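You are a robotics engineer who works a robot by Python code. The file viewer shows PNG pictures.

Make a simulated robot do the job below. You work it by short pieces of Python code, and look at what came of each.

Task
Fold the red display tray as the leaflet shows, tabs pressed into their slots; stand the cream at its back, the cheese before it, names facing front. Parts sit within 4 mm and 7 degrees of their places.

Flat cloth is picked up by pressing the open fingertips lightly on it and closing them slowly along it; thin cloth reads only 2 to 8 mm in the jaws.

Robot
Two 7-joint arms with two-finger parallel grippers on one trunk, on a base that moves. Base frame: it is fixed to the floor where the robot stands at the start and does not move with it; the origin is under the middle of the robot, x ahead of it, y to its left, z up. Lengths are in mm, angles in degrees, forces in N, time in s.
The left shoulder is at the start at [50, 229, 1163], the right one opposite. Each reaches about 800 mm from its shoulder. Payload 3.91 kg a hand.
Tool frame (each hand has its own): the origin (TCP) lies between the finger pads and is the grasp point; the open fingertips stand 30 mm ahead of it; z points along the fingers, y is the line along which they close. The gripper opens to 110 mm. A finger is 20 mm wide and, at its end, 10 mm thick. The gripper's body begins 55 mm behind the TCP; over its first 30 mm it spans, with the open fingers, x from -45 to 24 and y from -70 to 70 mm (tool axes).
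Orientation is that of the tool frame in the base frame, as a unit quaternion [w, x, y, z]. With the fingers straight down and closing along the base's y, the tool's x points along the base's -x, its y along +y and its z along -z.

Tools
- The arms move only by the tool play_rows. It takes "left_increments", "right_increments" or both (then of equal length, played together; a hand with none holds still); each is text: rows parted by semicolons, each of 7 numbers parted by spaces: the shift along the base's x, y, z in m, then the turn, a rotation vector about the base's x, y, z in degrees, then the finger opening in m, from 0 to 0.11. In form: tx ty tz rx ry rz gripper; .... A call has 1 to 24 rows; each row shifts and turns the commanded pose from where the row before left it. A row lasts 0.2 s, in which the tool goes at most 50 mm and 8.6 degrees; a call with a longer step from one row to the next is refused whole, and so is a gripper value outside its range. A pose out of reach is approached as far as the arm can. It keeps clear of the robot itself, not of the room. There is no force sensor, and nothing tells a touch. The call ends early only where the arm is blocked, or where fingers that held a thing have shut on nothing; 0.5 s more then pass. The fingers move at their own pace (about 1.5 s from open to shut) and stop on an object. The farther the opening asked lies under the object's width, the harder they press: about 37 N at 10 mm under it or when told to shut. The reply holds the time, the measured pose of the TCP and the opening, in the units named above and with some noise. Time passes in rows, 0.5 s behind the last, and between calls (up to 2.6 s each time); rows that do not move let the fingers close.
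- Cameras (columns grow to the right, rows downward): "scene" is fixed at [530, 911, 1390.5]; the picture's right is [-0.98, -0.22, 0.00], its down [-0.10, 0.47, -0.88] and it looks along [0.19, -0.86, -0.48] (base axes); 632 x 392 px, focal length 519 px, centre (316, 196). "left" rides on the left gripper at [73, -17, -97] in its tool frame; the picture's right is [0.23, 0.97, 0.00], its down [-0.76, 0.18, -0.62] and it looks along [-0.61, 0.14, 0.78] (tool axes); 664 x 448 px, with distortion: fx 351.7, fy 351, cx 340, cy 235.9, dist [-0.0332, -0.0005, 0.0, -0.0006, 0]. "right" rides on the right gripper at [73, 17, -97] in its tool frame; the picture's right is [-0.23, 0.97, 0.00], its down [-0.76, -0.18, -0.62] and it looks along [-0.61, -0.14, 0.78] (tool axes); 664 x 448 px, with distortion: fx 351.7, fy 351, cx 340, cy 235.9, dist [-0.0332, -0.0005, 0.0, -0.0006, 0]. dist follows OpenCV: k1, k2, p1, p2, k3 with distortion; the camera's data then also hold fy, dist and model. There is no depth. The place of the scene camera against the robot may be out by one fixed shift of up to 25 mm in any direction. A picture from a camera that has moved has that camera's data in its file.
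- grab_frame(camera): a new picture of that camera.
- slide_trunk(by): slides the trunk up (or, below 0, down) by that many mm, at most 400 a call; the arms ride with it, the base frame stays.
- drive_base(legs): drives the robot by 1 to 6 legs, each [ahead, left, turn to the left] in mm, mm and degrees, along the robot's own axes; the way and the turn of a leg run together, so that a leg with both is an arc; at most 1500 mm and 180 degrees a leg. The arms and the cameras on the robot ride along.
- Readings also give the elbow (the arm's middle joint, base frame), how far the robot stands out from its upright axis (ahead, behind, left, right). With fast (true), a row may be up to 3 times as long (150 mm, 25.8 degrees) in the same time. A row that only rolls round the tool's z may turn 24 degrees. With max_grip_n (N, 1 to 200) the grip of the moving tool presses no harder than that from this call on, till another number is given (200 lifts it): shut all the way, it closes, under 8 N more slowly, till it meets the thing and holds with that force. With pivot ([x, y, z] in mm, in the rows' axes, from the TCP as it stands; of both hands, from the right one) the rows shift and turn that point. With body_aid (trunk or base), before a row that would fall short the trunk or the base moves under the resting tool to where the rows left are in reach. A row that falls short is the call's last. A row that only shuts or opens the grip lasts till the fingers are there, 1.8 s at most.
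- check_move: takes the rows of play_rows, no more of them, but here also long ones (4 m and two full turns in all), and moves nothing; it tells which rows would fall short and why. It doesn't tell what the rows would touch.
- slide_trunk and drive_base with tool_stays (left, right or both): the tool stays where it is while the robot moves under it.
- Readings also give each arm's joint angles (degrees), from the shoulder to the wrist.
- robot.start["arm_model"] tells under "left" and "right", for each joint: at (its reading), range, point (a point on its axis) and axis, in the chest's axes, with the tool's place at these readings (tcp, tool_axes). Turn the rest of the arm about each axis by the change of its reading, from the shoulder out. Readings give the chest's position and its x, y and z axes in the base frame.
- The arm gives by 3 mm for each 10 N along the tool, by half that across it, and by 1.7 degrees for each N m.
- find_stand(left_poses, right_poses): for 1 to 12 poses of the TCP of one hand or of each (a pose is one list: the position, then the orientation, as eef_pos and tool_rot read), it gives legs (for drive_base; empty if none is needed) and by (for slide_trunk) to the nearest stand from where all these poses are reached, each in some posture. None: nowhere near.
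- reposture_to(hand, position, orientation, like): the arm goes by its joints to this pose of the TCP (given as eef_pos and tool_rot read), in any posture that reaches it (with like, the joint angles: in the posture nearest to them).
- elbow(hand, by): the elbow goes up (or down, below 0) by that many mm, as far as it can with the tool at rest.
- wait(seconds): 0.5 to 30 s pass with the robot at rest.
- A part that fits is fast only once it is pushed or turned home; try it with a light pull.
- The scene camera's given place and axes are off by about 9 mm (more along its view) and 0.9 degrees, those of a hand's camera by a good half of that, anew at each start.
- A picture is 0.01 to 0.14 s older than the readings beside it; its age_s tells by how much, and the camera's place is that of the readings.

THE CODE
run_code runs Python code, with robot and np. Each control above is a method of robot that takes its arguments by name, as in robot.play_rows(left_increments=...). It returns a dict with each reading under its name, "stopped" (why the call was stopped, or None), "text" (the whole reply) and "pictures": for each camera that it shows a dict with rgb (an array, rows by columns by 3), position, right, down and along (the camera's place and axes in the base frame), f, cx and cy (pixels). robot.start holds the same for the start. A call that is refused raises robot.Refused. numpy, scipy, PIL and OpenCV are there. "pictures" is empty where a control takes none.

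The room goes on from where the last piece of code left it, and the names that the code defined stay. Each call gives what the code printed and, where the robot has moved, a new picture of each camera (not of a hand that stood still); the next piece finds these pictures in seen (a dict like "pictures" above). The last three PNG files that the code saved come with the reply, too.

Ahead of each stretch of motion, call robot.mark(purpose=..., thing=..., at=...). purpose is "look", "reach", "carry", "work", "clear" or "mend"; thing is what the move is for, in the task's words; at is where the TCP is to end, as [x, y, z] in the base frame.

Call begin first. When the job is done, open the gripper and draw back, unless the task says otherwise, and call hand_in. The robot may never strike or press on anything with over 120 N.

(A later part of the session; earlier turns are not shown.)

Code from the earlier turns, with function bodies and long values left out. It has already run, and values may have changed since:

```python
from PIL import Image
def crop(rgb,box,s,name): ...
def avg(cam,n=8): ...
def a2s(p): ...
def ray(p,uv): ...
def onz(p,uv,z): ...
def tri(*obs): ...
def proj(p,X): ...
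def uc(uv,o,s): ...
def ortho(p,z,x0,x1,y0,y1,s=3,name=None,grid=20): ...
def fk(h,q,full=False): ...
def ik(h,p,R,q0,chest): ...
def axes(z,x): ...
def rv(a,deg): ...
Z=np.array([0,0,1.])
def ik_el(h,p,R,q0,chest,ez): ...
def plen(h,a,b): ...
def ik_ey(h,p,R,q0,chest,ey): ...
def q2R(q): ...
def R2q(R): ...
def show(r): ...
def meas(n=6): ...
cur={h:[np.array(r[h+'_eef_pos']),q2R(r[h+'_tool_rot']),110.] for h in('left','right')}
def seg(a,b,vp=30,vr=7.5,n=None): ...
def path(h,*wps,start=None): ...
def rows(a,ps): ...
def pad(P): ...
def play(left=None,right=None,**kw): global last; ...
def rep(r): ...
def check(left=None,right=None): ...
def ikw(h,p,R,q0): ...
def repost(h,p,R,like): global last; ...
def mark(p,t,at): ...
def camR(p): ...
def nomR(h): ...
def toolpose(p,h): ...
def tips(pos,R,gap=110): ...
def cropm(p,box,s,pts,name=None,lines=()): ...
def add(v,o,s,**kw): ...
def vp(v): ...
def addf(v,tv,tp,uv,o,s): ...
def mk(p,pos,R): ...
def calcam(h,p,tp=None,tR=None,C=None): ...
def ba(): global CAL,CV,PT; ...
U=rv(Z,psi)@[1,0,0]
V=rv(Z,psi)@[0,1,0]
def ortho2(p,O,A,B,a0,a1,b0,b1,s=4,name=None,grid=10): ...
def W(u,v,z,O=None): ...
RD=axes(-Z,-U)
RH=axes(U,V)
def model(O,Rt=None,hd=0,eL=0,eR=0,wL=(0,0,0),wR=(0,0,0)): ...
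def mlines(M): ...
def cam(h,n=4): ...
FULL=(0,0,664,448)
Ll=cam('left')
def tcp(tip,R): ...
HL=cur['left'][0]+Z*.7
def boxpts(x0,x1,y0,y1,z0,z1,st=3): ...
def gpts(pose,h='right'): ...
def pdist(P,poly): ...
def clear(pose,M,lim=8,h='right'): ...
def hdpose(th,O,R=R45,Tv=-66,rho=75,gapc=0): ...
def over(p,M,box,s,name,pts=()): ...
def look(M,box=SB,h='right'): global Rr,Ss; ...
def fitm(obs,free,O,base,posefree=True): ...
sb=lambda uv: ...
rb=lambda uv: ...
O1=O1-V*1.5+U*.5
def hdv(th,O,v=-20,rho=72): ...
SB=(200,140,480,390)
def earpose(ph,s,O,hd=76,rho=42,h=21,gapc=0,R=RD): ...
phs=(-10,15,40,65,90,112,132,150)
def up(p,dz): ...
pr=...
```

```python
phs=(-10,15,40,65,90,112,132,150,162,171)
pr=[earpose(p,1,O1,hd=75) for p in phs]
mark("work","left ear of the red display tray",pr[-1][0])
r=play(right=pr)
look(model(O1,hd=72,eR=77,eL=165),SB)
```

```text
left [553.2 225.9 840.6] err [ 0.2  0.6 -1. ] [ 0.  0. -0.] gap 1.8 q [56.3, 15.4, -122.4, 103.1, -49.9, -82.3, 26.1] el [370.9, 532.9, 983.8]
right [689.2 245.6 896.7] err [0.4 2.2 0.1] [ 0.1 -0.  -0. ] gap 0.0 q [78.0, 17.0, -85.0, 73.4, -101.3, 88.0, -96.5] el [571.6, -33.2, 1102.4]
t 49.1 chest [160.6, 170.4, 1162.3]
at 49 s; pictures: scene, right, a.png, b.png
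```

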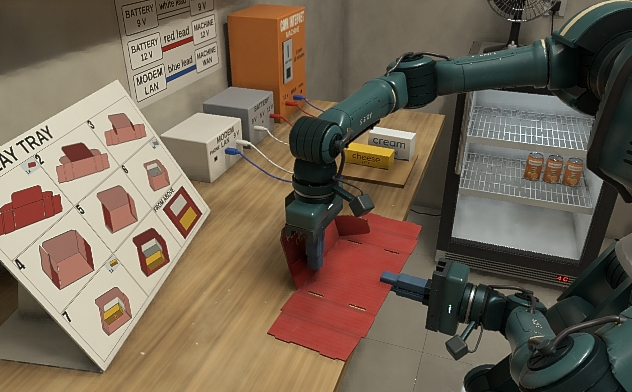

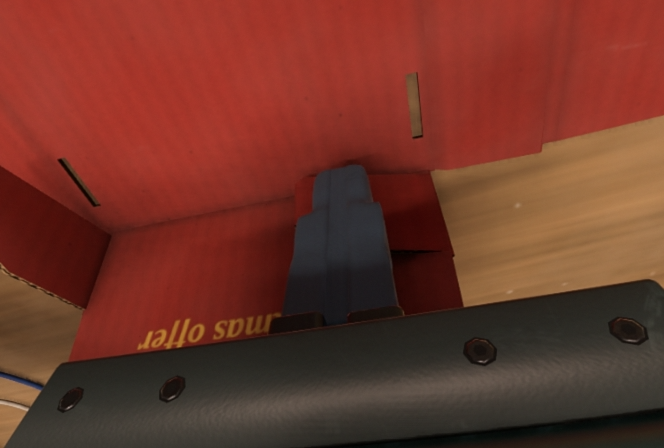

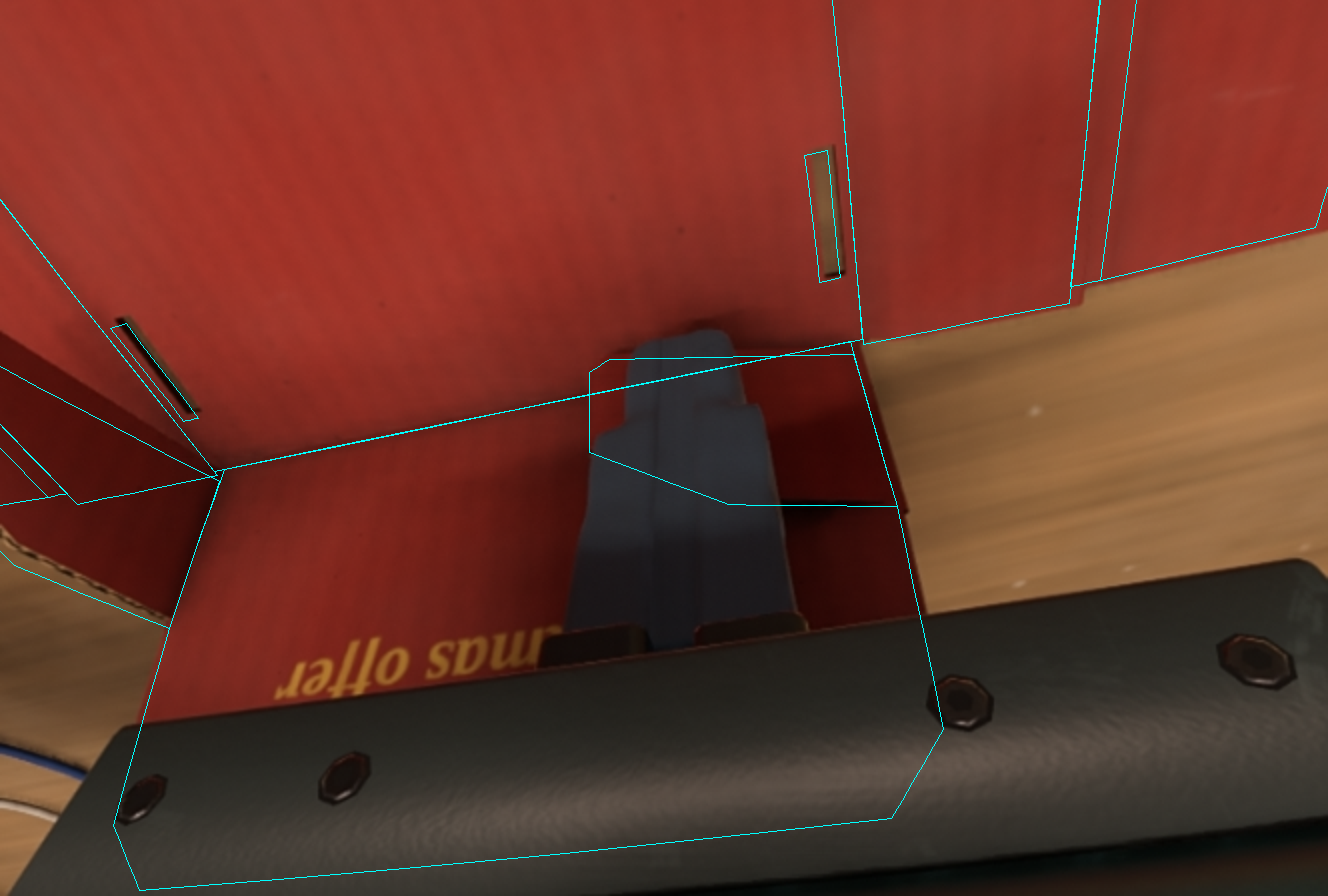

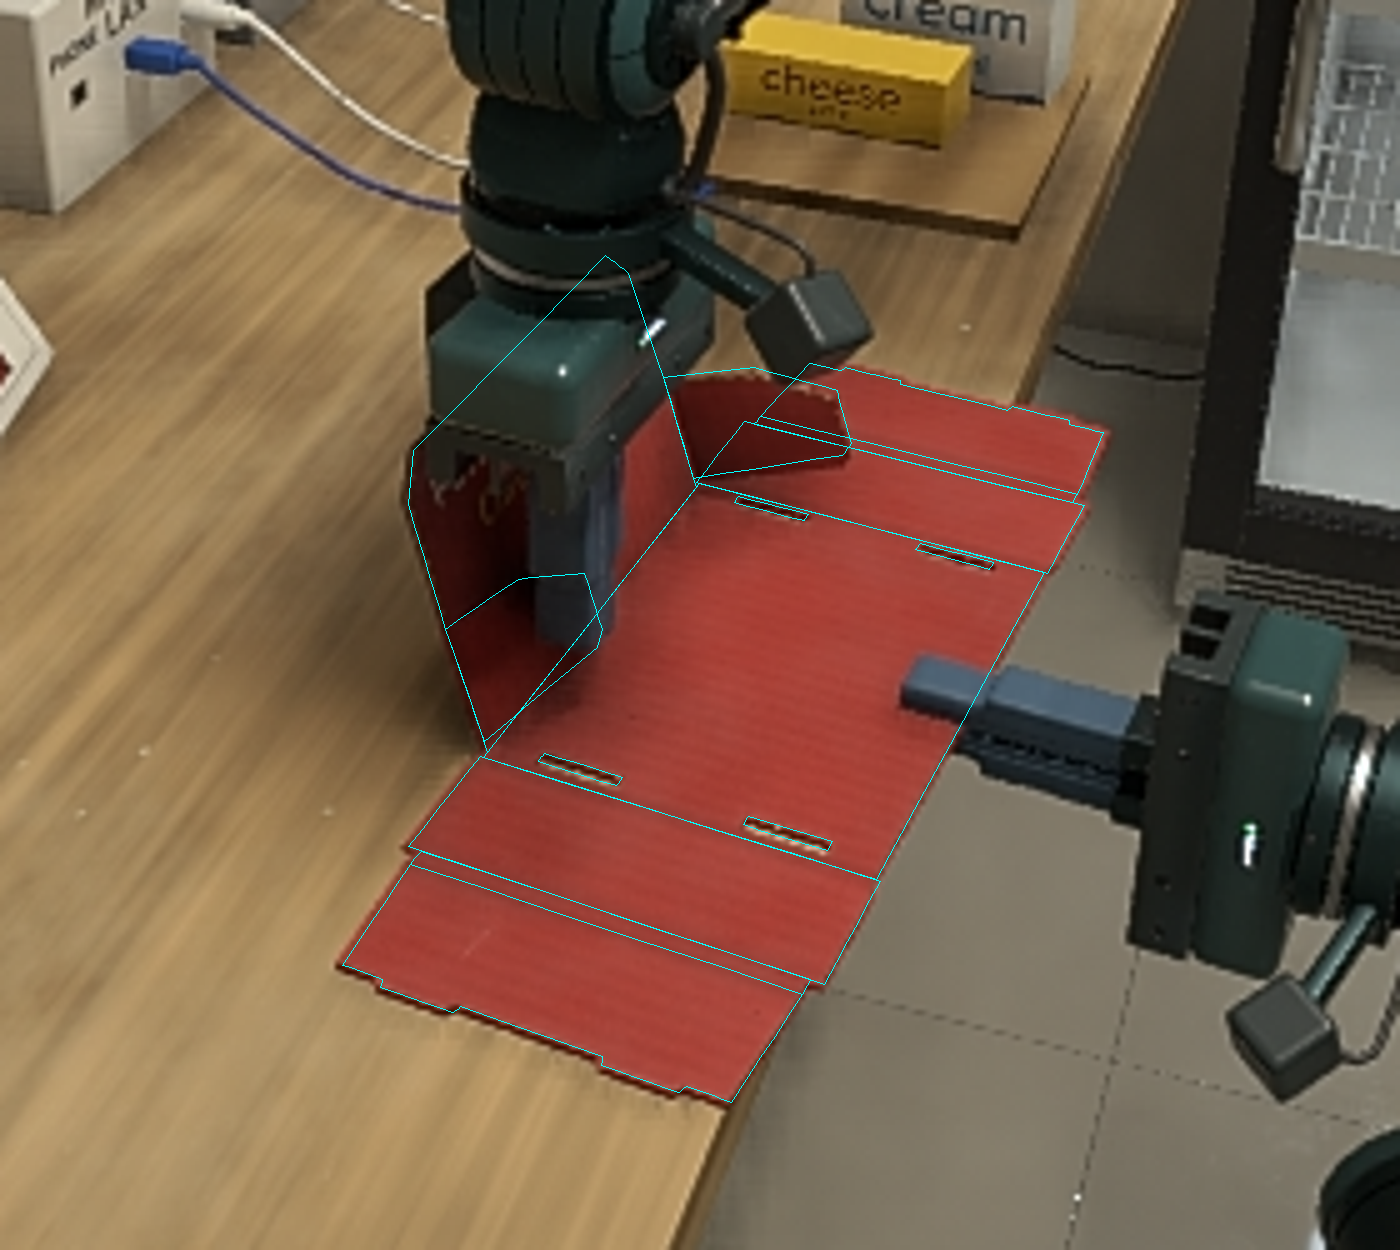

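```python
pr=[earpose(142,1,O1),earpose(116,1,O1),up(earpose(92,1,O1),6),up(earpose(80,1,O1),40)]
pr+=path('right',(W(0,0,135,O1),RD,0,dict(n=3)),(W(-20,-290,135,O1),RD,60,dict(n=7)),start=pr[-1])
O1=O1+V*.5
def rollpose(a,du=-3):
    s=1 if a<0 else -1
    c=W(0,88.5*s,0,O1);Q=rv(U,a)
    return [c+Q@(HL-Z*.3-c)+Z*1.5*abs(np.sin(np.radians(a)))+U*du,Q@RH,0]
def rollmodel(a,**kw):
    p=rollpose(a);Q=rv(U,a);return model(p[0]+Q@(O1-HL),Q@np.stack([U,V,Z],1),**kw)
pl=[rollpose(a) for a in np.linspace(0,-88,12)[1:]]
check(pl+[rollpose(a) for a in np.linspace(-88,88,12)[1:]],pr)
mark("clear","left ear of the red display tray",pr[-1][0])
r=play(right=pr)
look(model(O1,hd=73,eR=79,eL=80),SB)
```

```text
every row is in reach
left [553.2 226.  840.6] err [ 0.2  0.7 -1. ] [-0.1 -0.1  0.2] gap 1.8 q [56.2, 15.4, -122.4, 103.0, -50.0, -82.4, 26.0] el [370.9, 532.9, 983.8]
right [542.9 -65.7 976.4] err [-1.3  2.3  0. ] [-0.1  0.   0.1] gap 60.0 q [74.0, 85.2, -72.6, 133.6, -90.0, 92.0, -104.7] el [387.0, -322.4, 1156.2]
t 52.4 chest [160.8, 170.6, 1162.8]
at 52 s; pictures: scene, right, a.png, b.png
```

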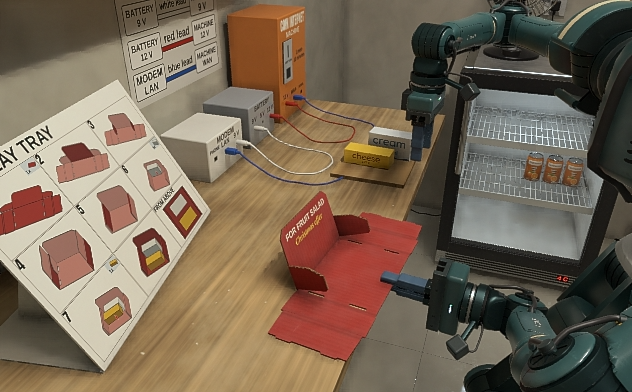

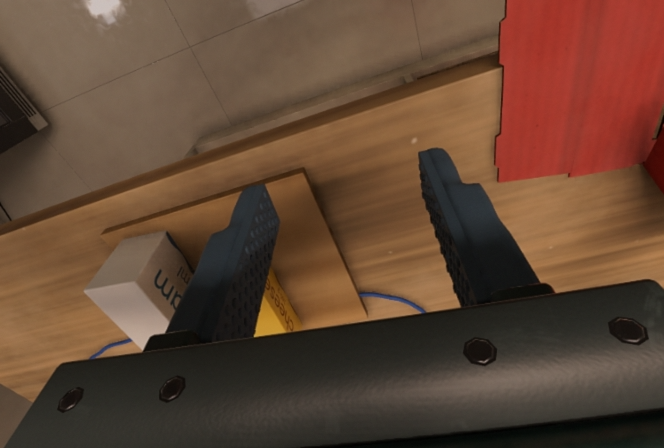

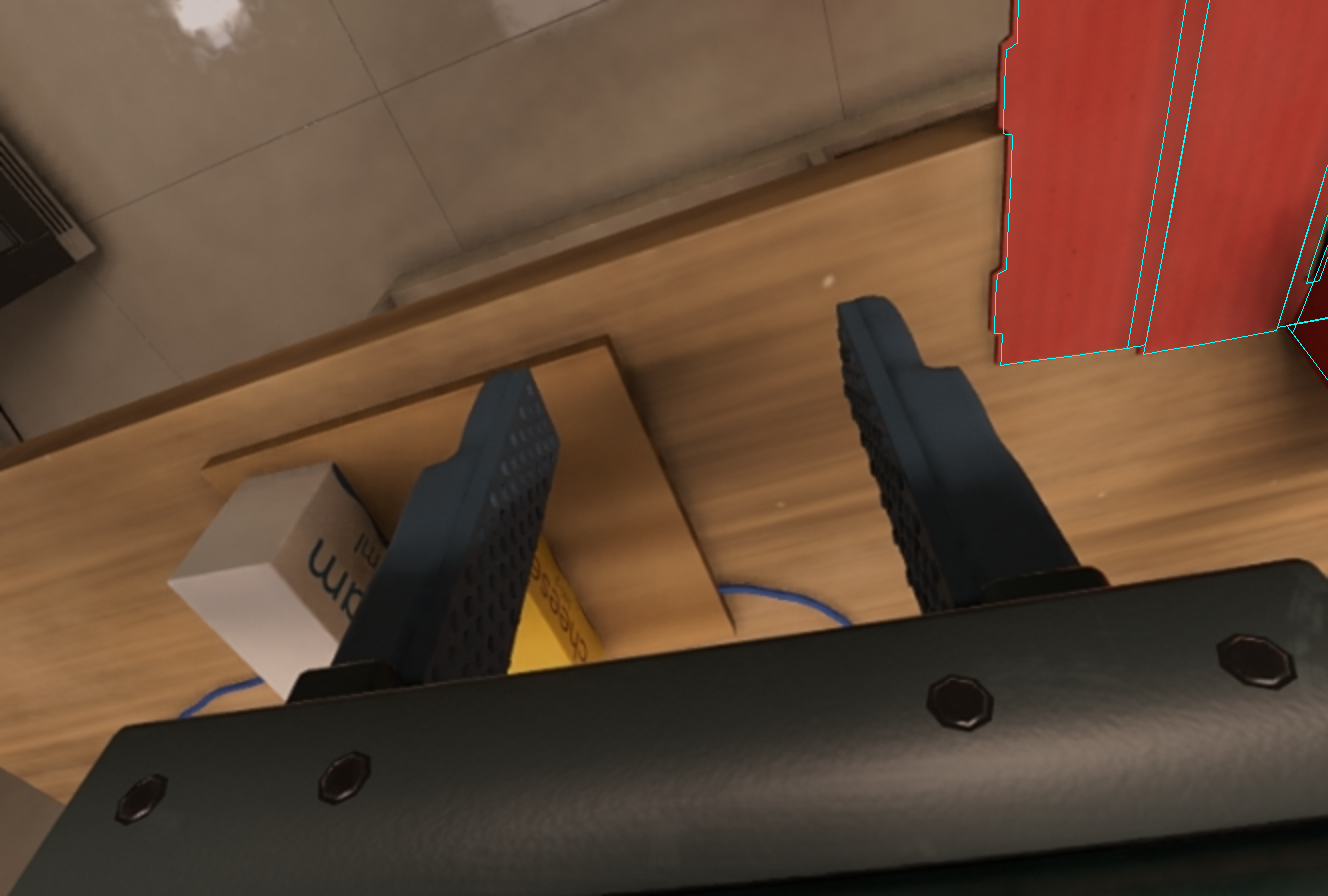

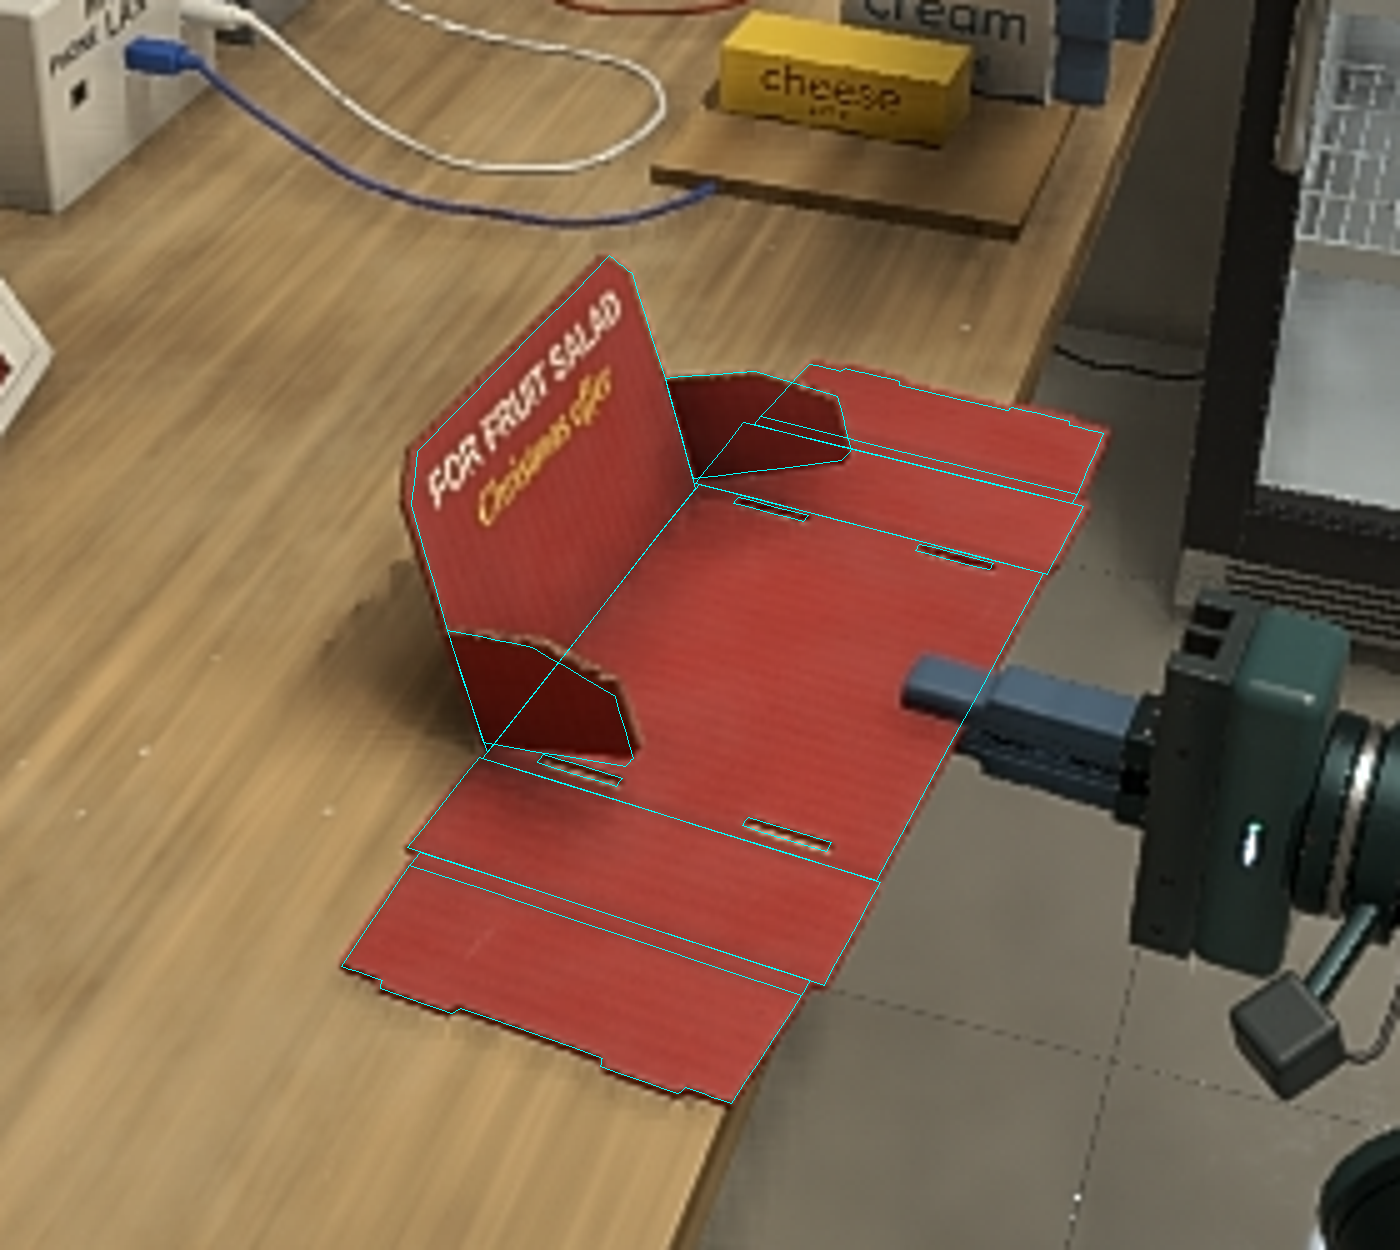

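```python
R6=cam('right')
mark("work","left side wall of the red display tray",pl[-1][0])
r=play(left=pl)
Ss=cam('scene');over(Ss,rollmodel(-88,hd=72,eR=78,eL=88,wL=(88,0,0)),(200,100,480,392),4,'b.png');
```

```text
left [570.5 313.1 932.1] err [ 1.2  1.2 -1.6] [-0.2 -0.2 -0.3] gap 1.8 q [53.3, 39.6, -101.6, 121.6, -50.2, -63.2, 102.1] el [303.0, 634.2, 1009.0]
right [542.7 -65.7 976.7] err [-1.5  2.3  0.3] [-0.2  0.   0.1] gap 60.0 q [74.0, 85.0, -72.6, 133.5, -90.0, 92.2, -104.5] el [387.5, -321.4, 1156.5]
t 55.0 chest [160.3, 170.4, 1162.9]
at 55 s; pictures: scene, left, b.png
```

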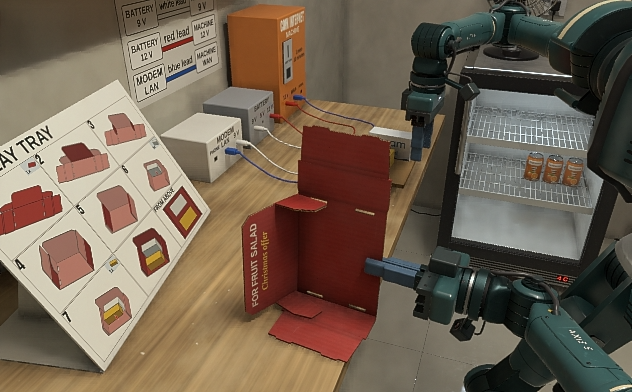

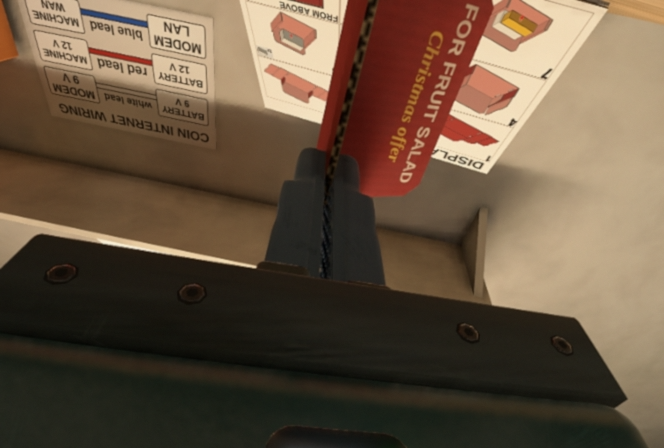

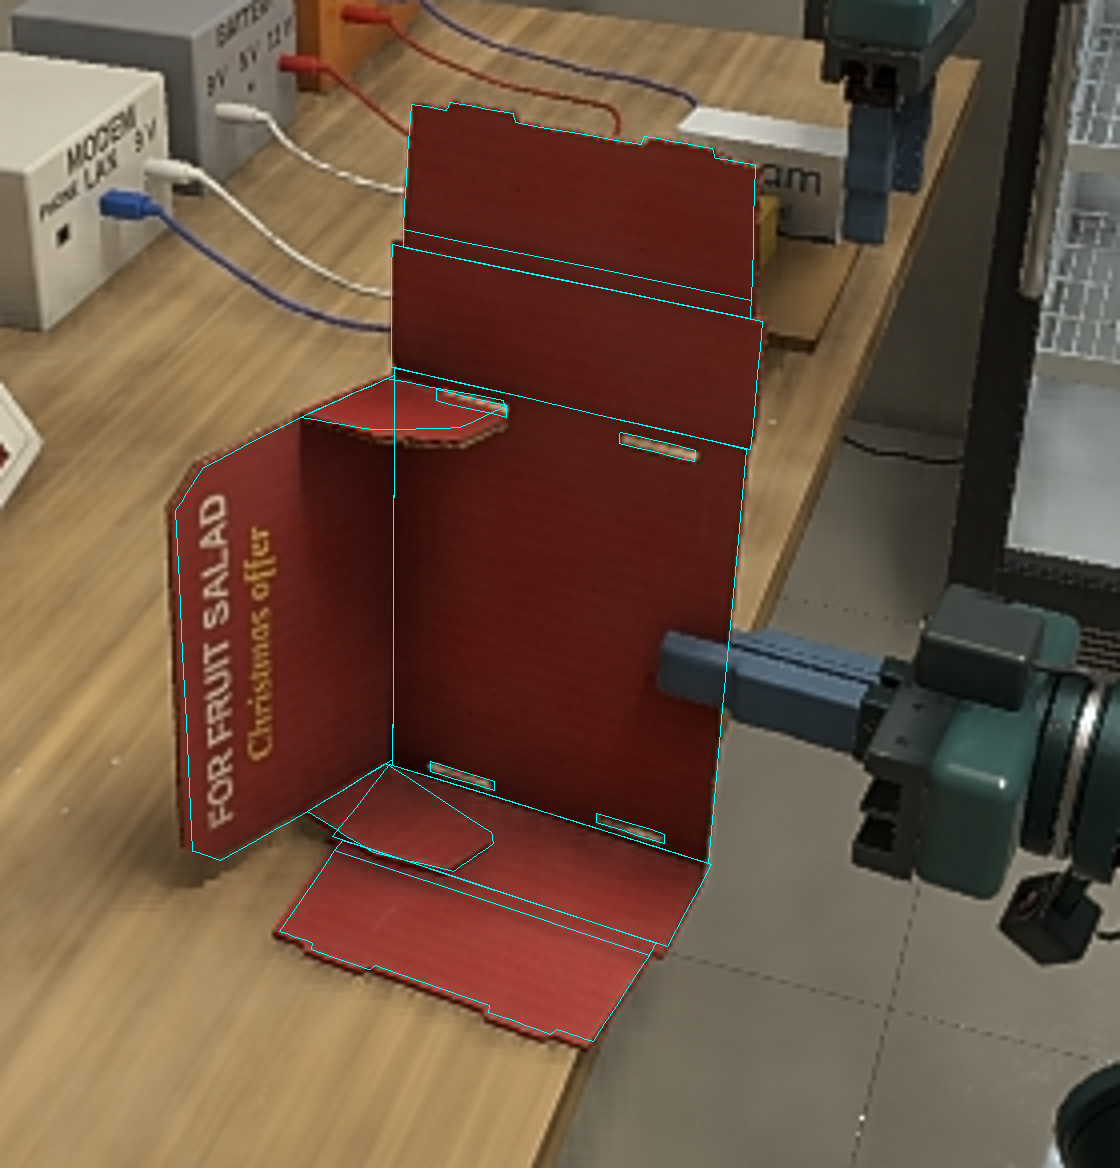

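```python
pl=[rollpose(a) for a in np.linspace(-88,88,23)[1:]]
check(pl)
mark("work","right side wall of the red display tray",pl[-1][0])
r=play(left=pl)
M=rollmodel(88,hd=72,eR=88,eL=88,wL=(42,0,0),wR=(88,0,0))
Ss=cam('scene');over(Ss,M,(200,60,480,352),4,'b.png');Rr=cam('right');over(Rr,M,FULL,2,'a.png');
```

```text
every row is in reach
left [532.4 144.2 928.7] err [ 0.6 -0.2 -0.4] [-0.1 -0.2  0.2] gap 1.8 q [67.5, -1.1, -122.7, 111.5, -32.2, -97.6, -69.3] el [428.0, 456.0, 1037.2]
right [542.8 -65.5 976.6] err [-1.4  2.5  0.2] [-0.2  0.   0.1] gap 60.0 q [74.0, 85.0, -72.7, 133.5, -90.1, 92.2, -104.5] el [387.5, -321.4, 1156.5]
t 59.9 chest [160.7, 172.1, 1163.7]
at 60 s; pictures: scene, left, b.png, a.png
```

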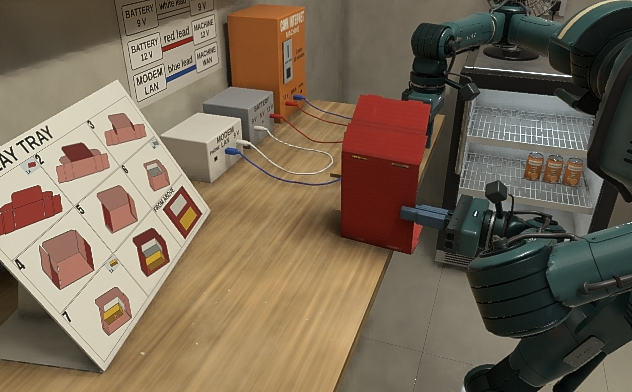

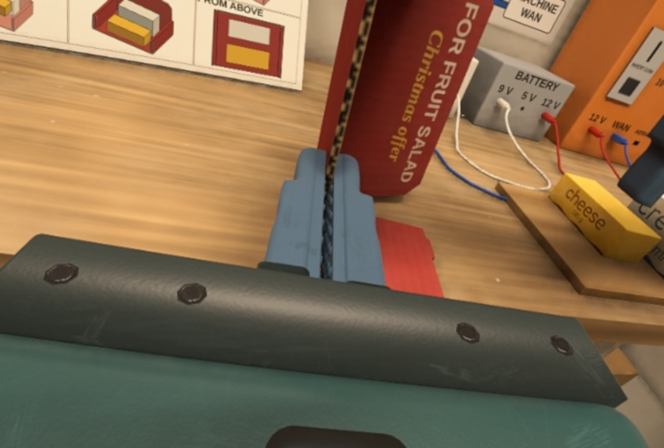

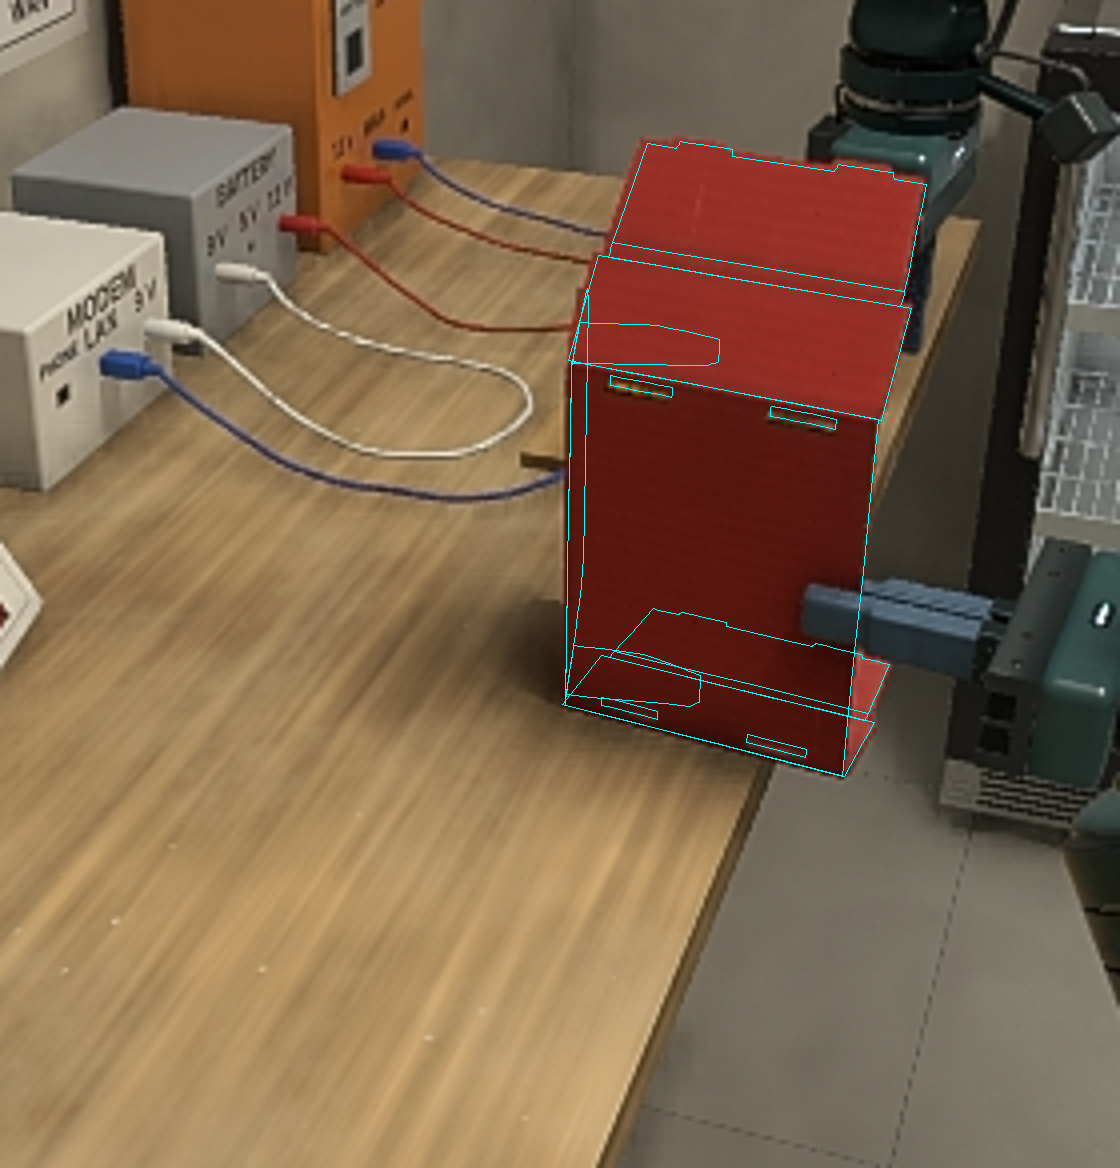

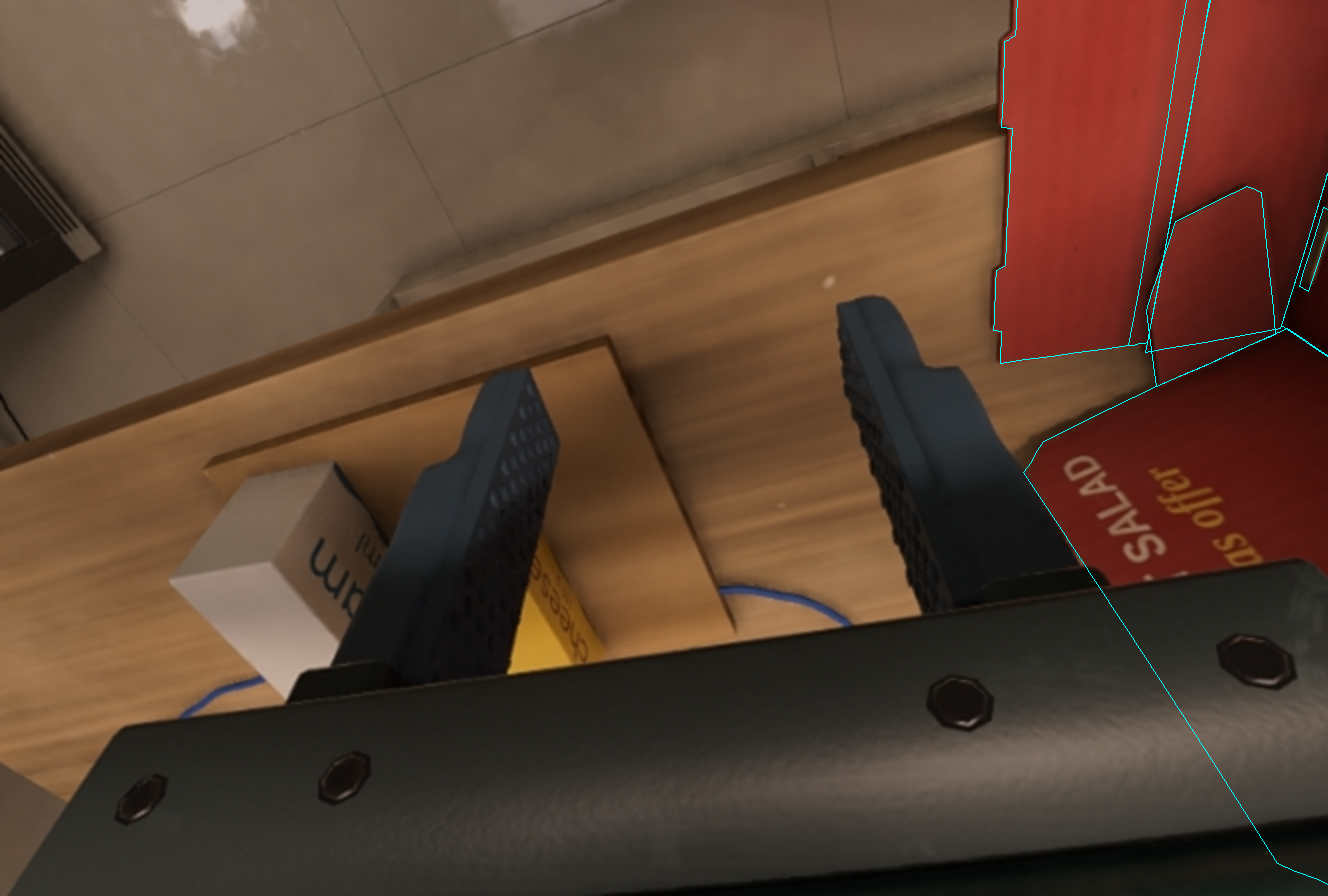

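```python
L7=cam('left',8)
pl=[rollpose(a) for a in np.linspace(88,0,12)[1:]]
O3=O1-U*3
def fing(s,w,z,beta,g,edge='A',u=0,O=None):
    # pose with the inner finger's tip edge (A: back of the finger, B: pad) at outward coordinate w, height z
    R=rv(U,-s*beta)@RD;y=-s*(g/2+(10 if edge=='A' else 0))
    return [W(u,s*w,z,O3 if O is None else O)-R@np.array([0,y,30]),R,g]
def chain(t1,t2,t3,r):
    d=lambda a:np.array([np.cos(np.radians(a)),np.sin(np.radians(a))])
    return np.array([88.3,0])+47.5*d(t1)+6.5*d(t1+t2)+r*d(t1+t2+t3)+1.5*d(t1+t2+t3-90)
pr=[cur['right']]*5+path('right',fing(-1,205,62,20,48)+[dict(n=6)])
mark("carry","red display tray",pl[-1][0])
r=play(pl,pr)
look(model(O3,hd=71,eR=79,eL=85,wL=(42,0,0),wR=(42,0,0)),SB)
```

```text
left [551.5 229.4 842.1] err [1.4 3.4 0.3] [ 0.1  0.1 -0. ] gap 1.8 q [48.5, 19.8, -113.3, 103.6, -55.7, -75.4, 20.4] el [338.9, 545.6, 955.5]
right [571.3 -27.  919.8] err [ 1.1  2.5 -0.2] [-0.   0.2  0.3] gap 48.2 q [65.2, 87.1, -78.5, 128.5, -91.2, 62.0, -113.5] el [380.3, -325.4, 1151.9]
t 62.6 chest [160.5, 171.5, 1162.3]
at 63 s; pictures: scene, right, left, a.png, b.png
```

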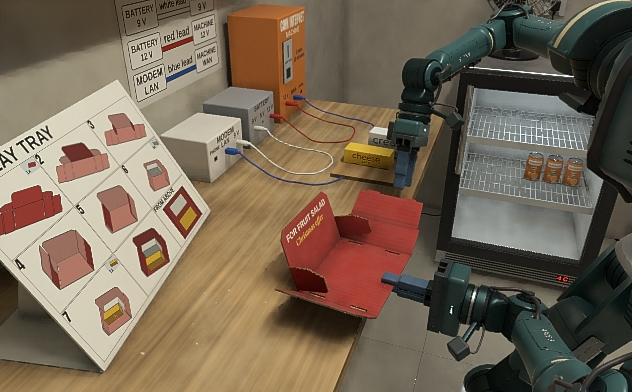

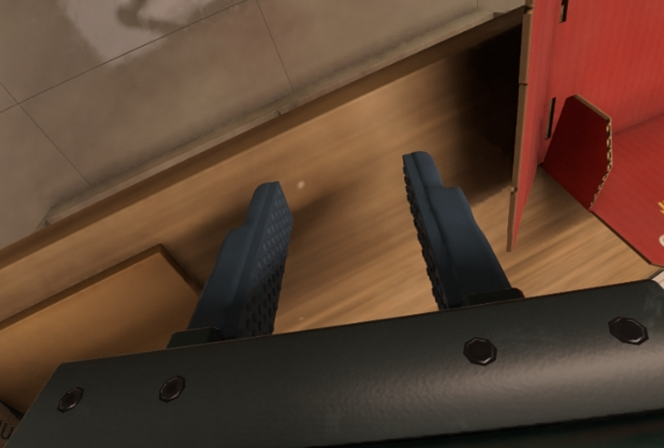

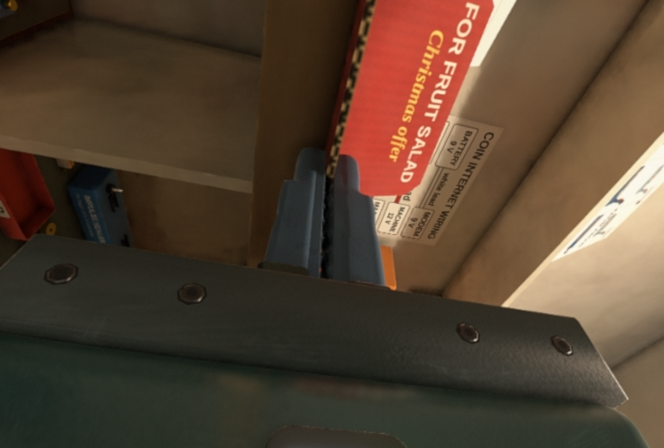

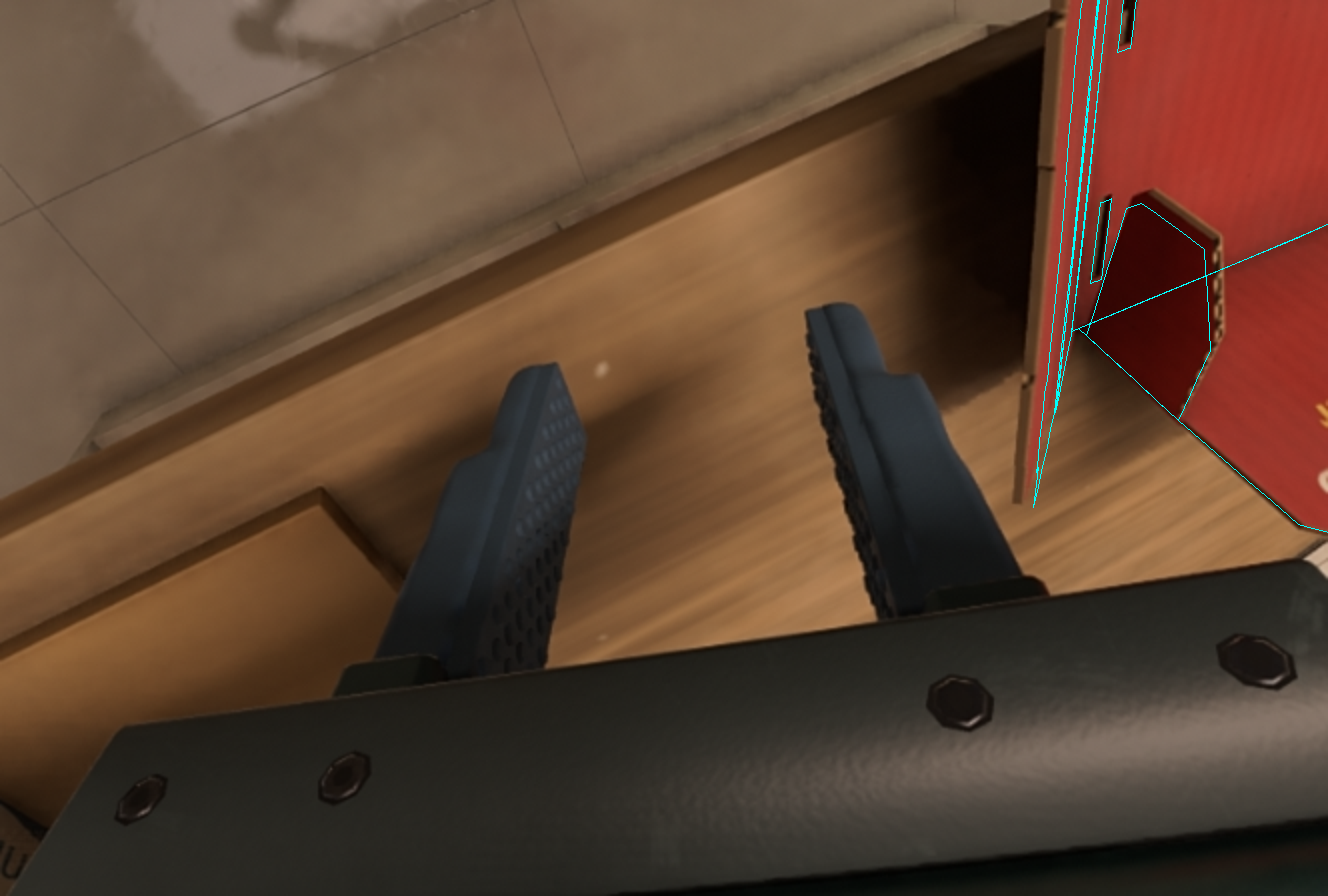

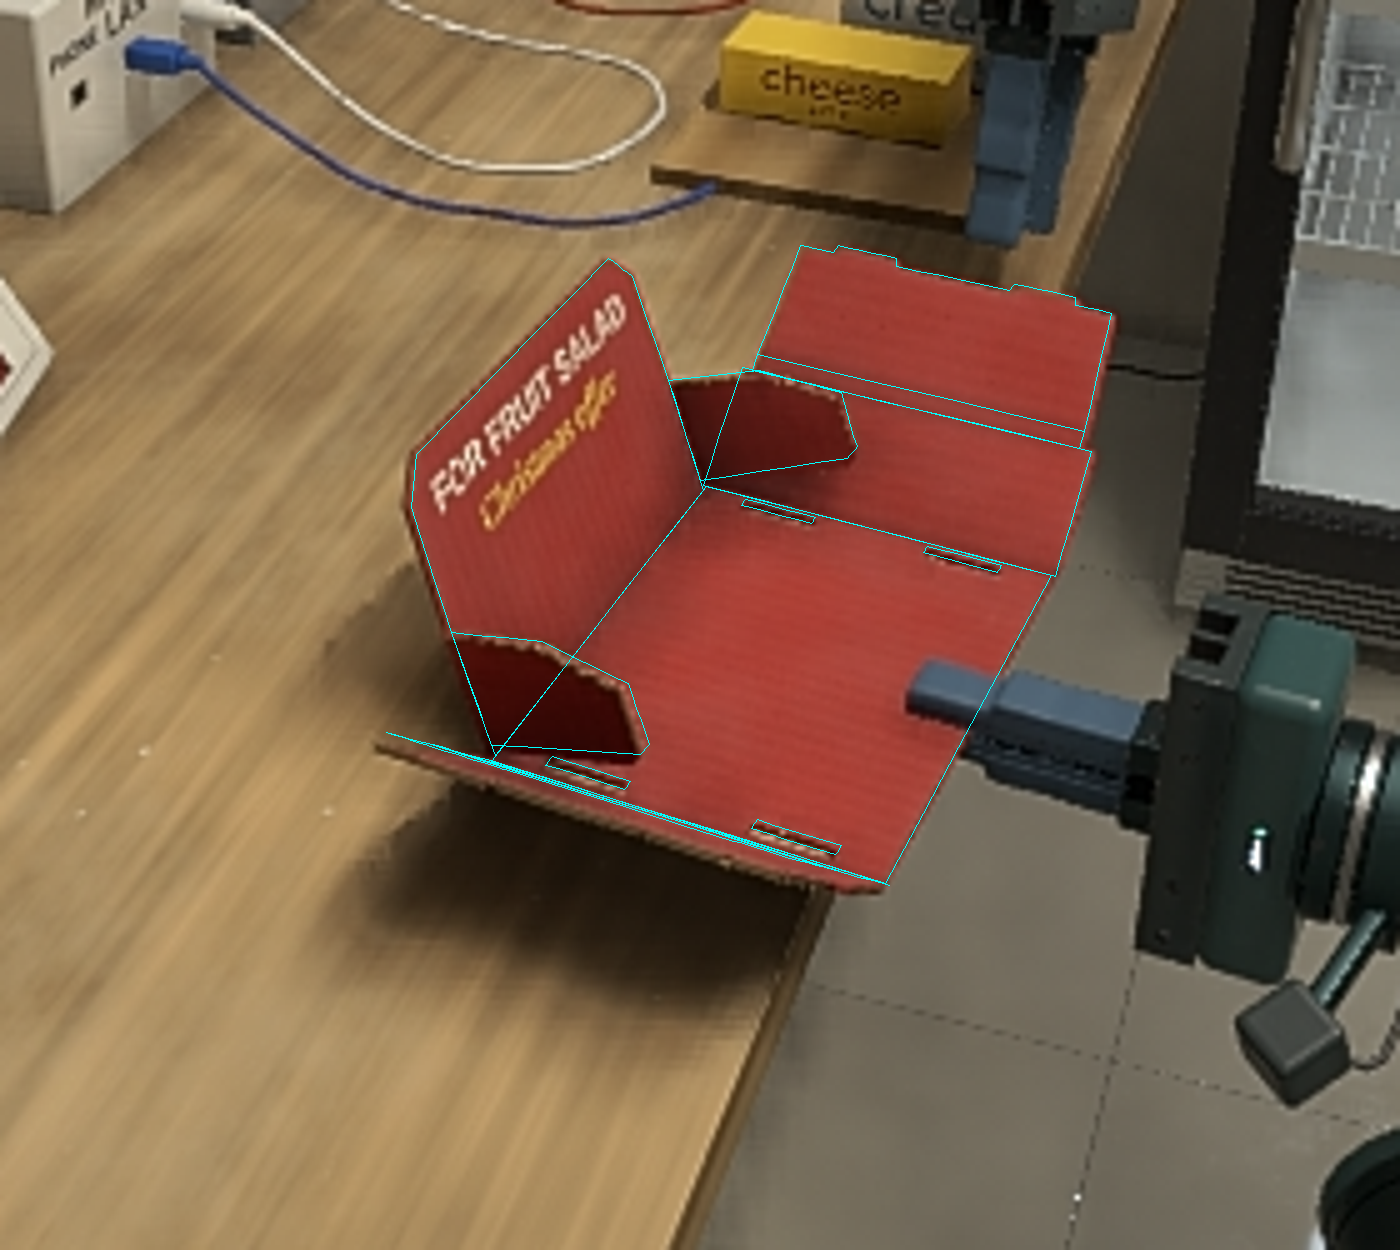

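```python
pr=[fing(-1,183,54,20,48),fing(-1,163,50,20,48),fing(-1,153,59,20,48),fing(-1,142,67.5,20,48)]+[fing(-1,*chain(*a),20,48) for a in [(63,0,0,32),(71,0,0,33),(78,2,2,33),(84,5,5,34),(88,11,10,34),(90,22,18,34)]]
mark("work","right side wall of the red display tray",W(0,-85,45,O3))
r=play(right=pr)
OV=O3+V*2
def look3(M):
    global Ll
    look(M,SB);Ll=cam('left');im=over(Ll,M,(260,0,560,300),3,None);Image.fromarray(np.rot90(im)).save('c.png')
look3(model(OV,hd=71,eR=90,eL=85,wL=(40,0,0),wR=(90,22,18)))
```

```text
left [551.2 229.4 842. ] err [1.1 3.4 0.2] [ 0.2 -0.1  0.2] gap 1.8 q [48.4, 19.8, -113.2, 103.5, -55.8, -75.6, 20.5] el [340.9, 548.3, 957.3]
right [601.9 107.3 940.1] err [1.1 0.4 1.6] [ 0.3 -0.1  0. ] gap 48.2 q [72.6, 59.0, -78.6, 121.4, -99.0, 71.3, -91.5] el [497.6, -244.0, 1113.0]
t 65.1 chest [160.2, 171.5, 1161.8]
at 65 s; pictures: scene, right, a.png, b.png, c.png
```

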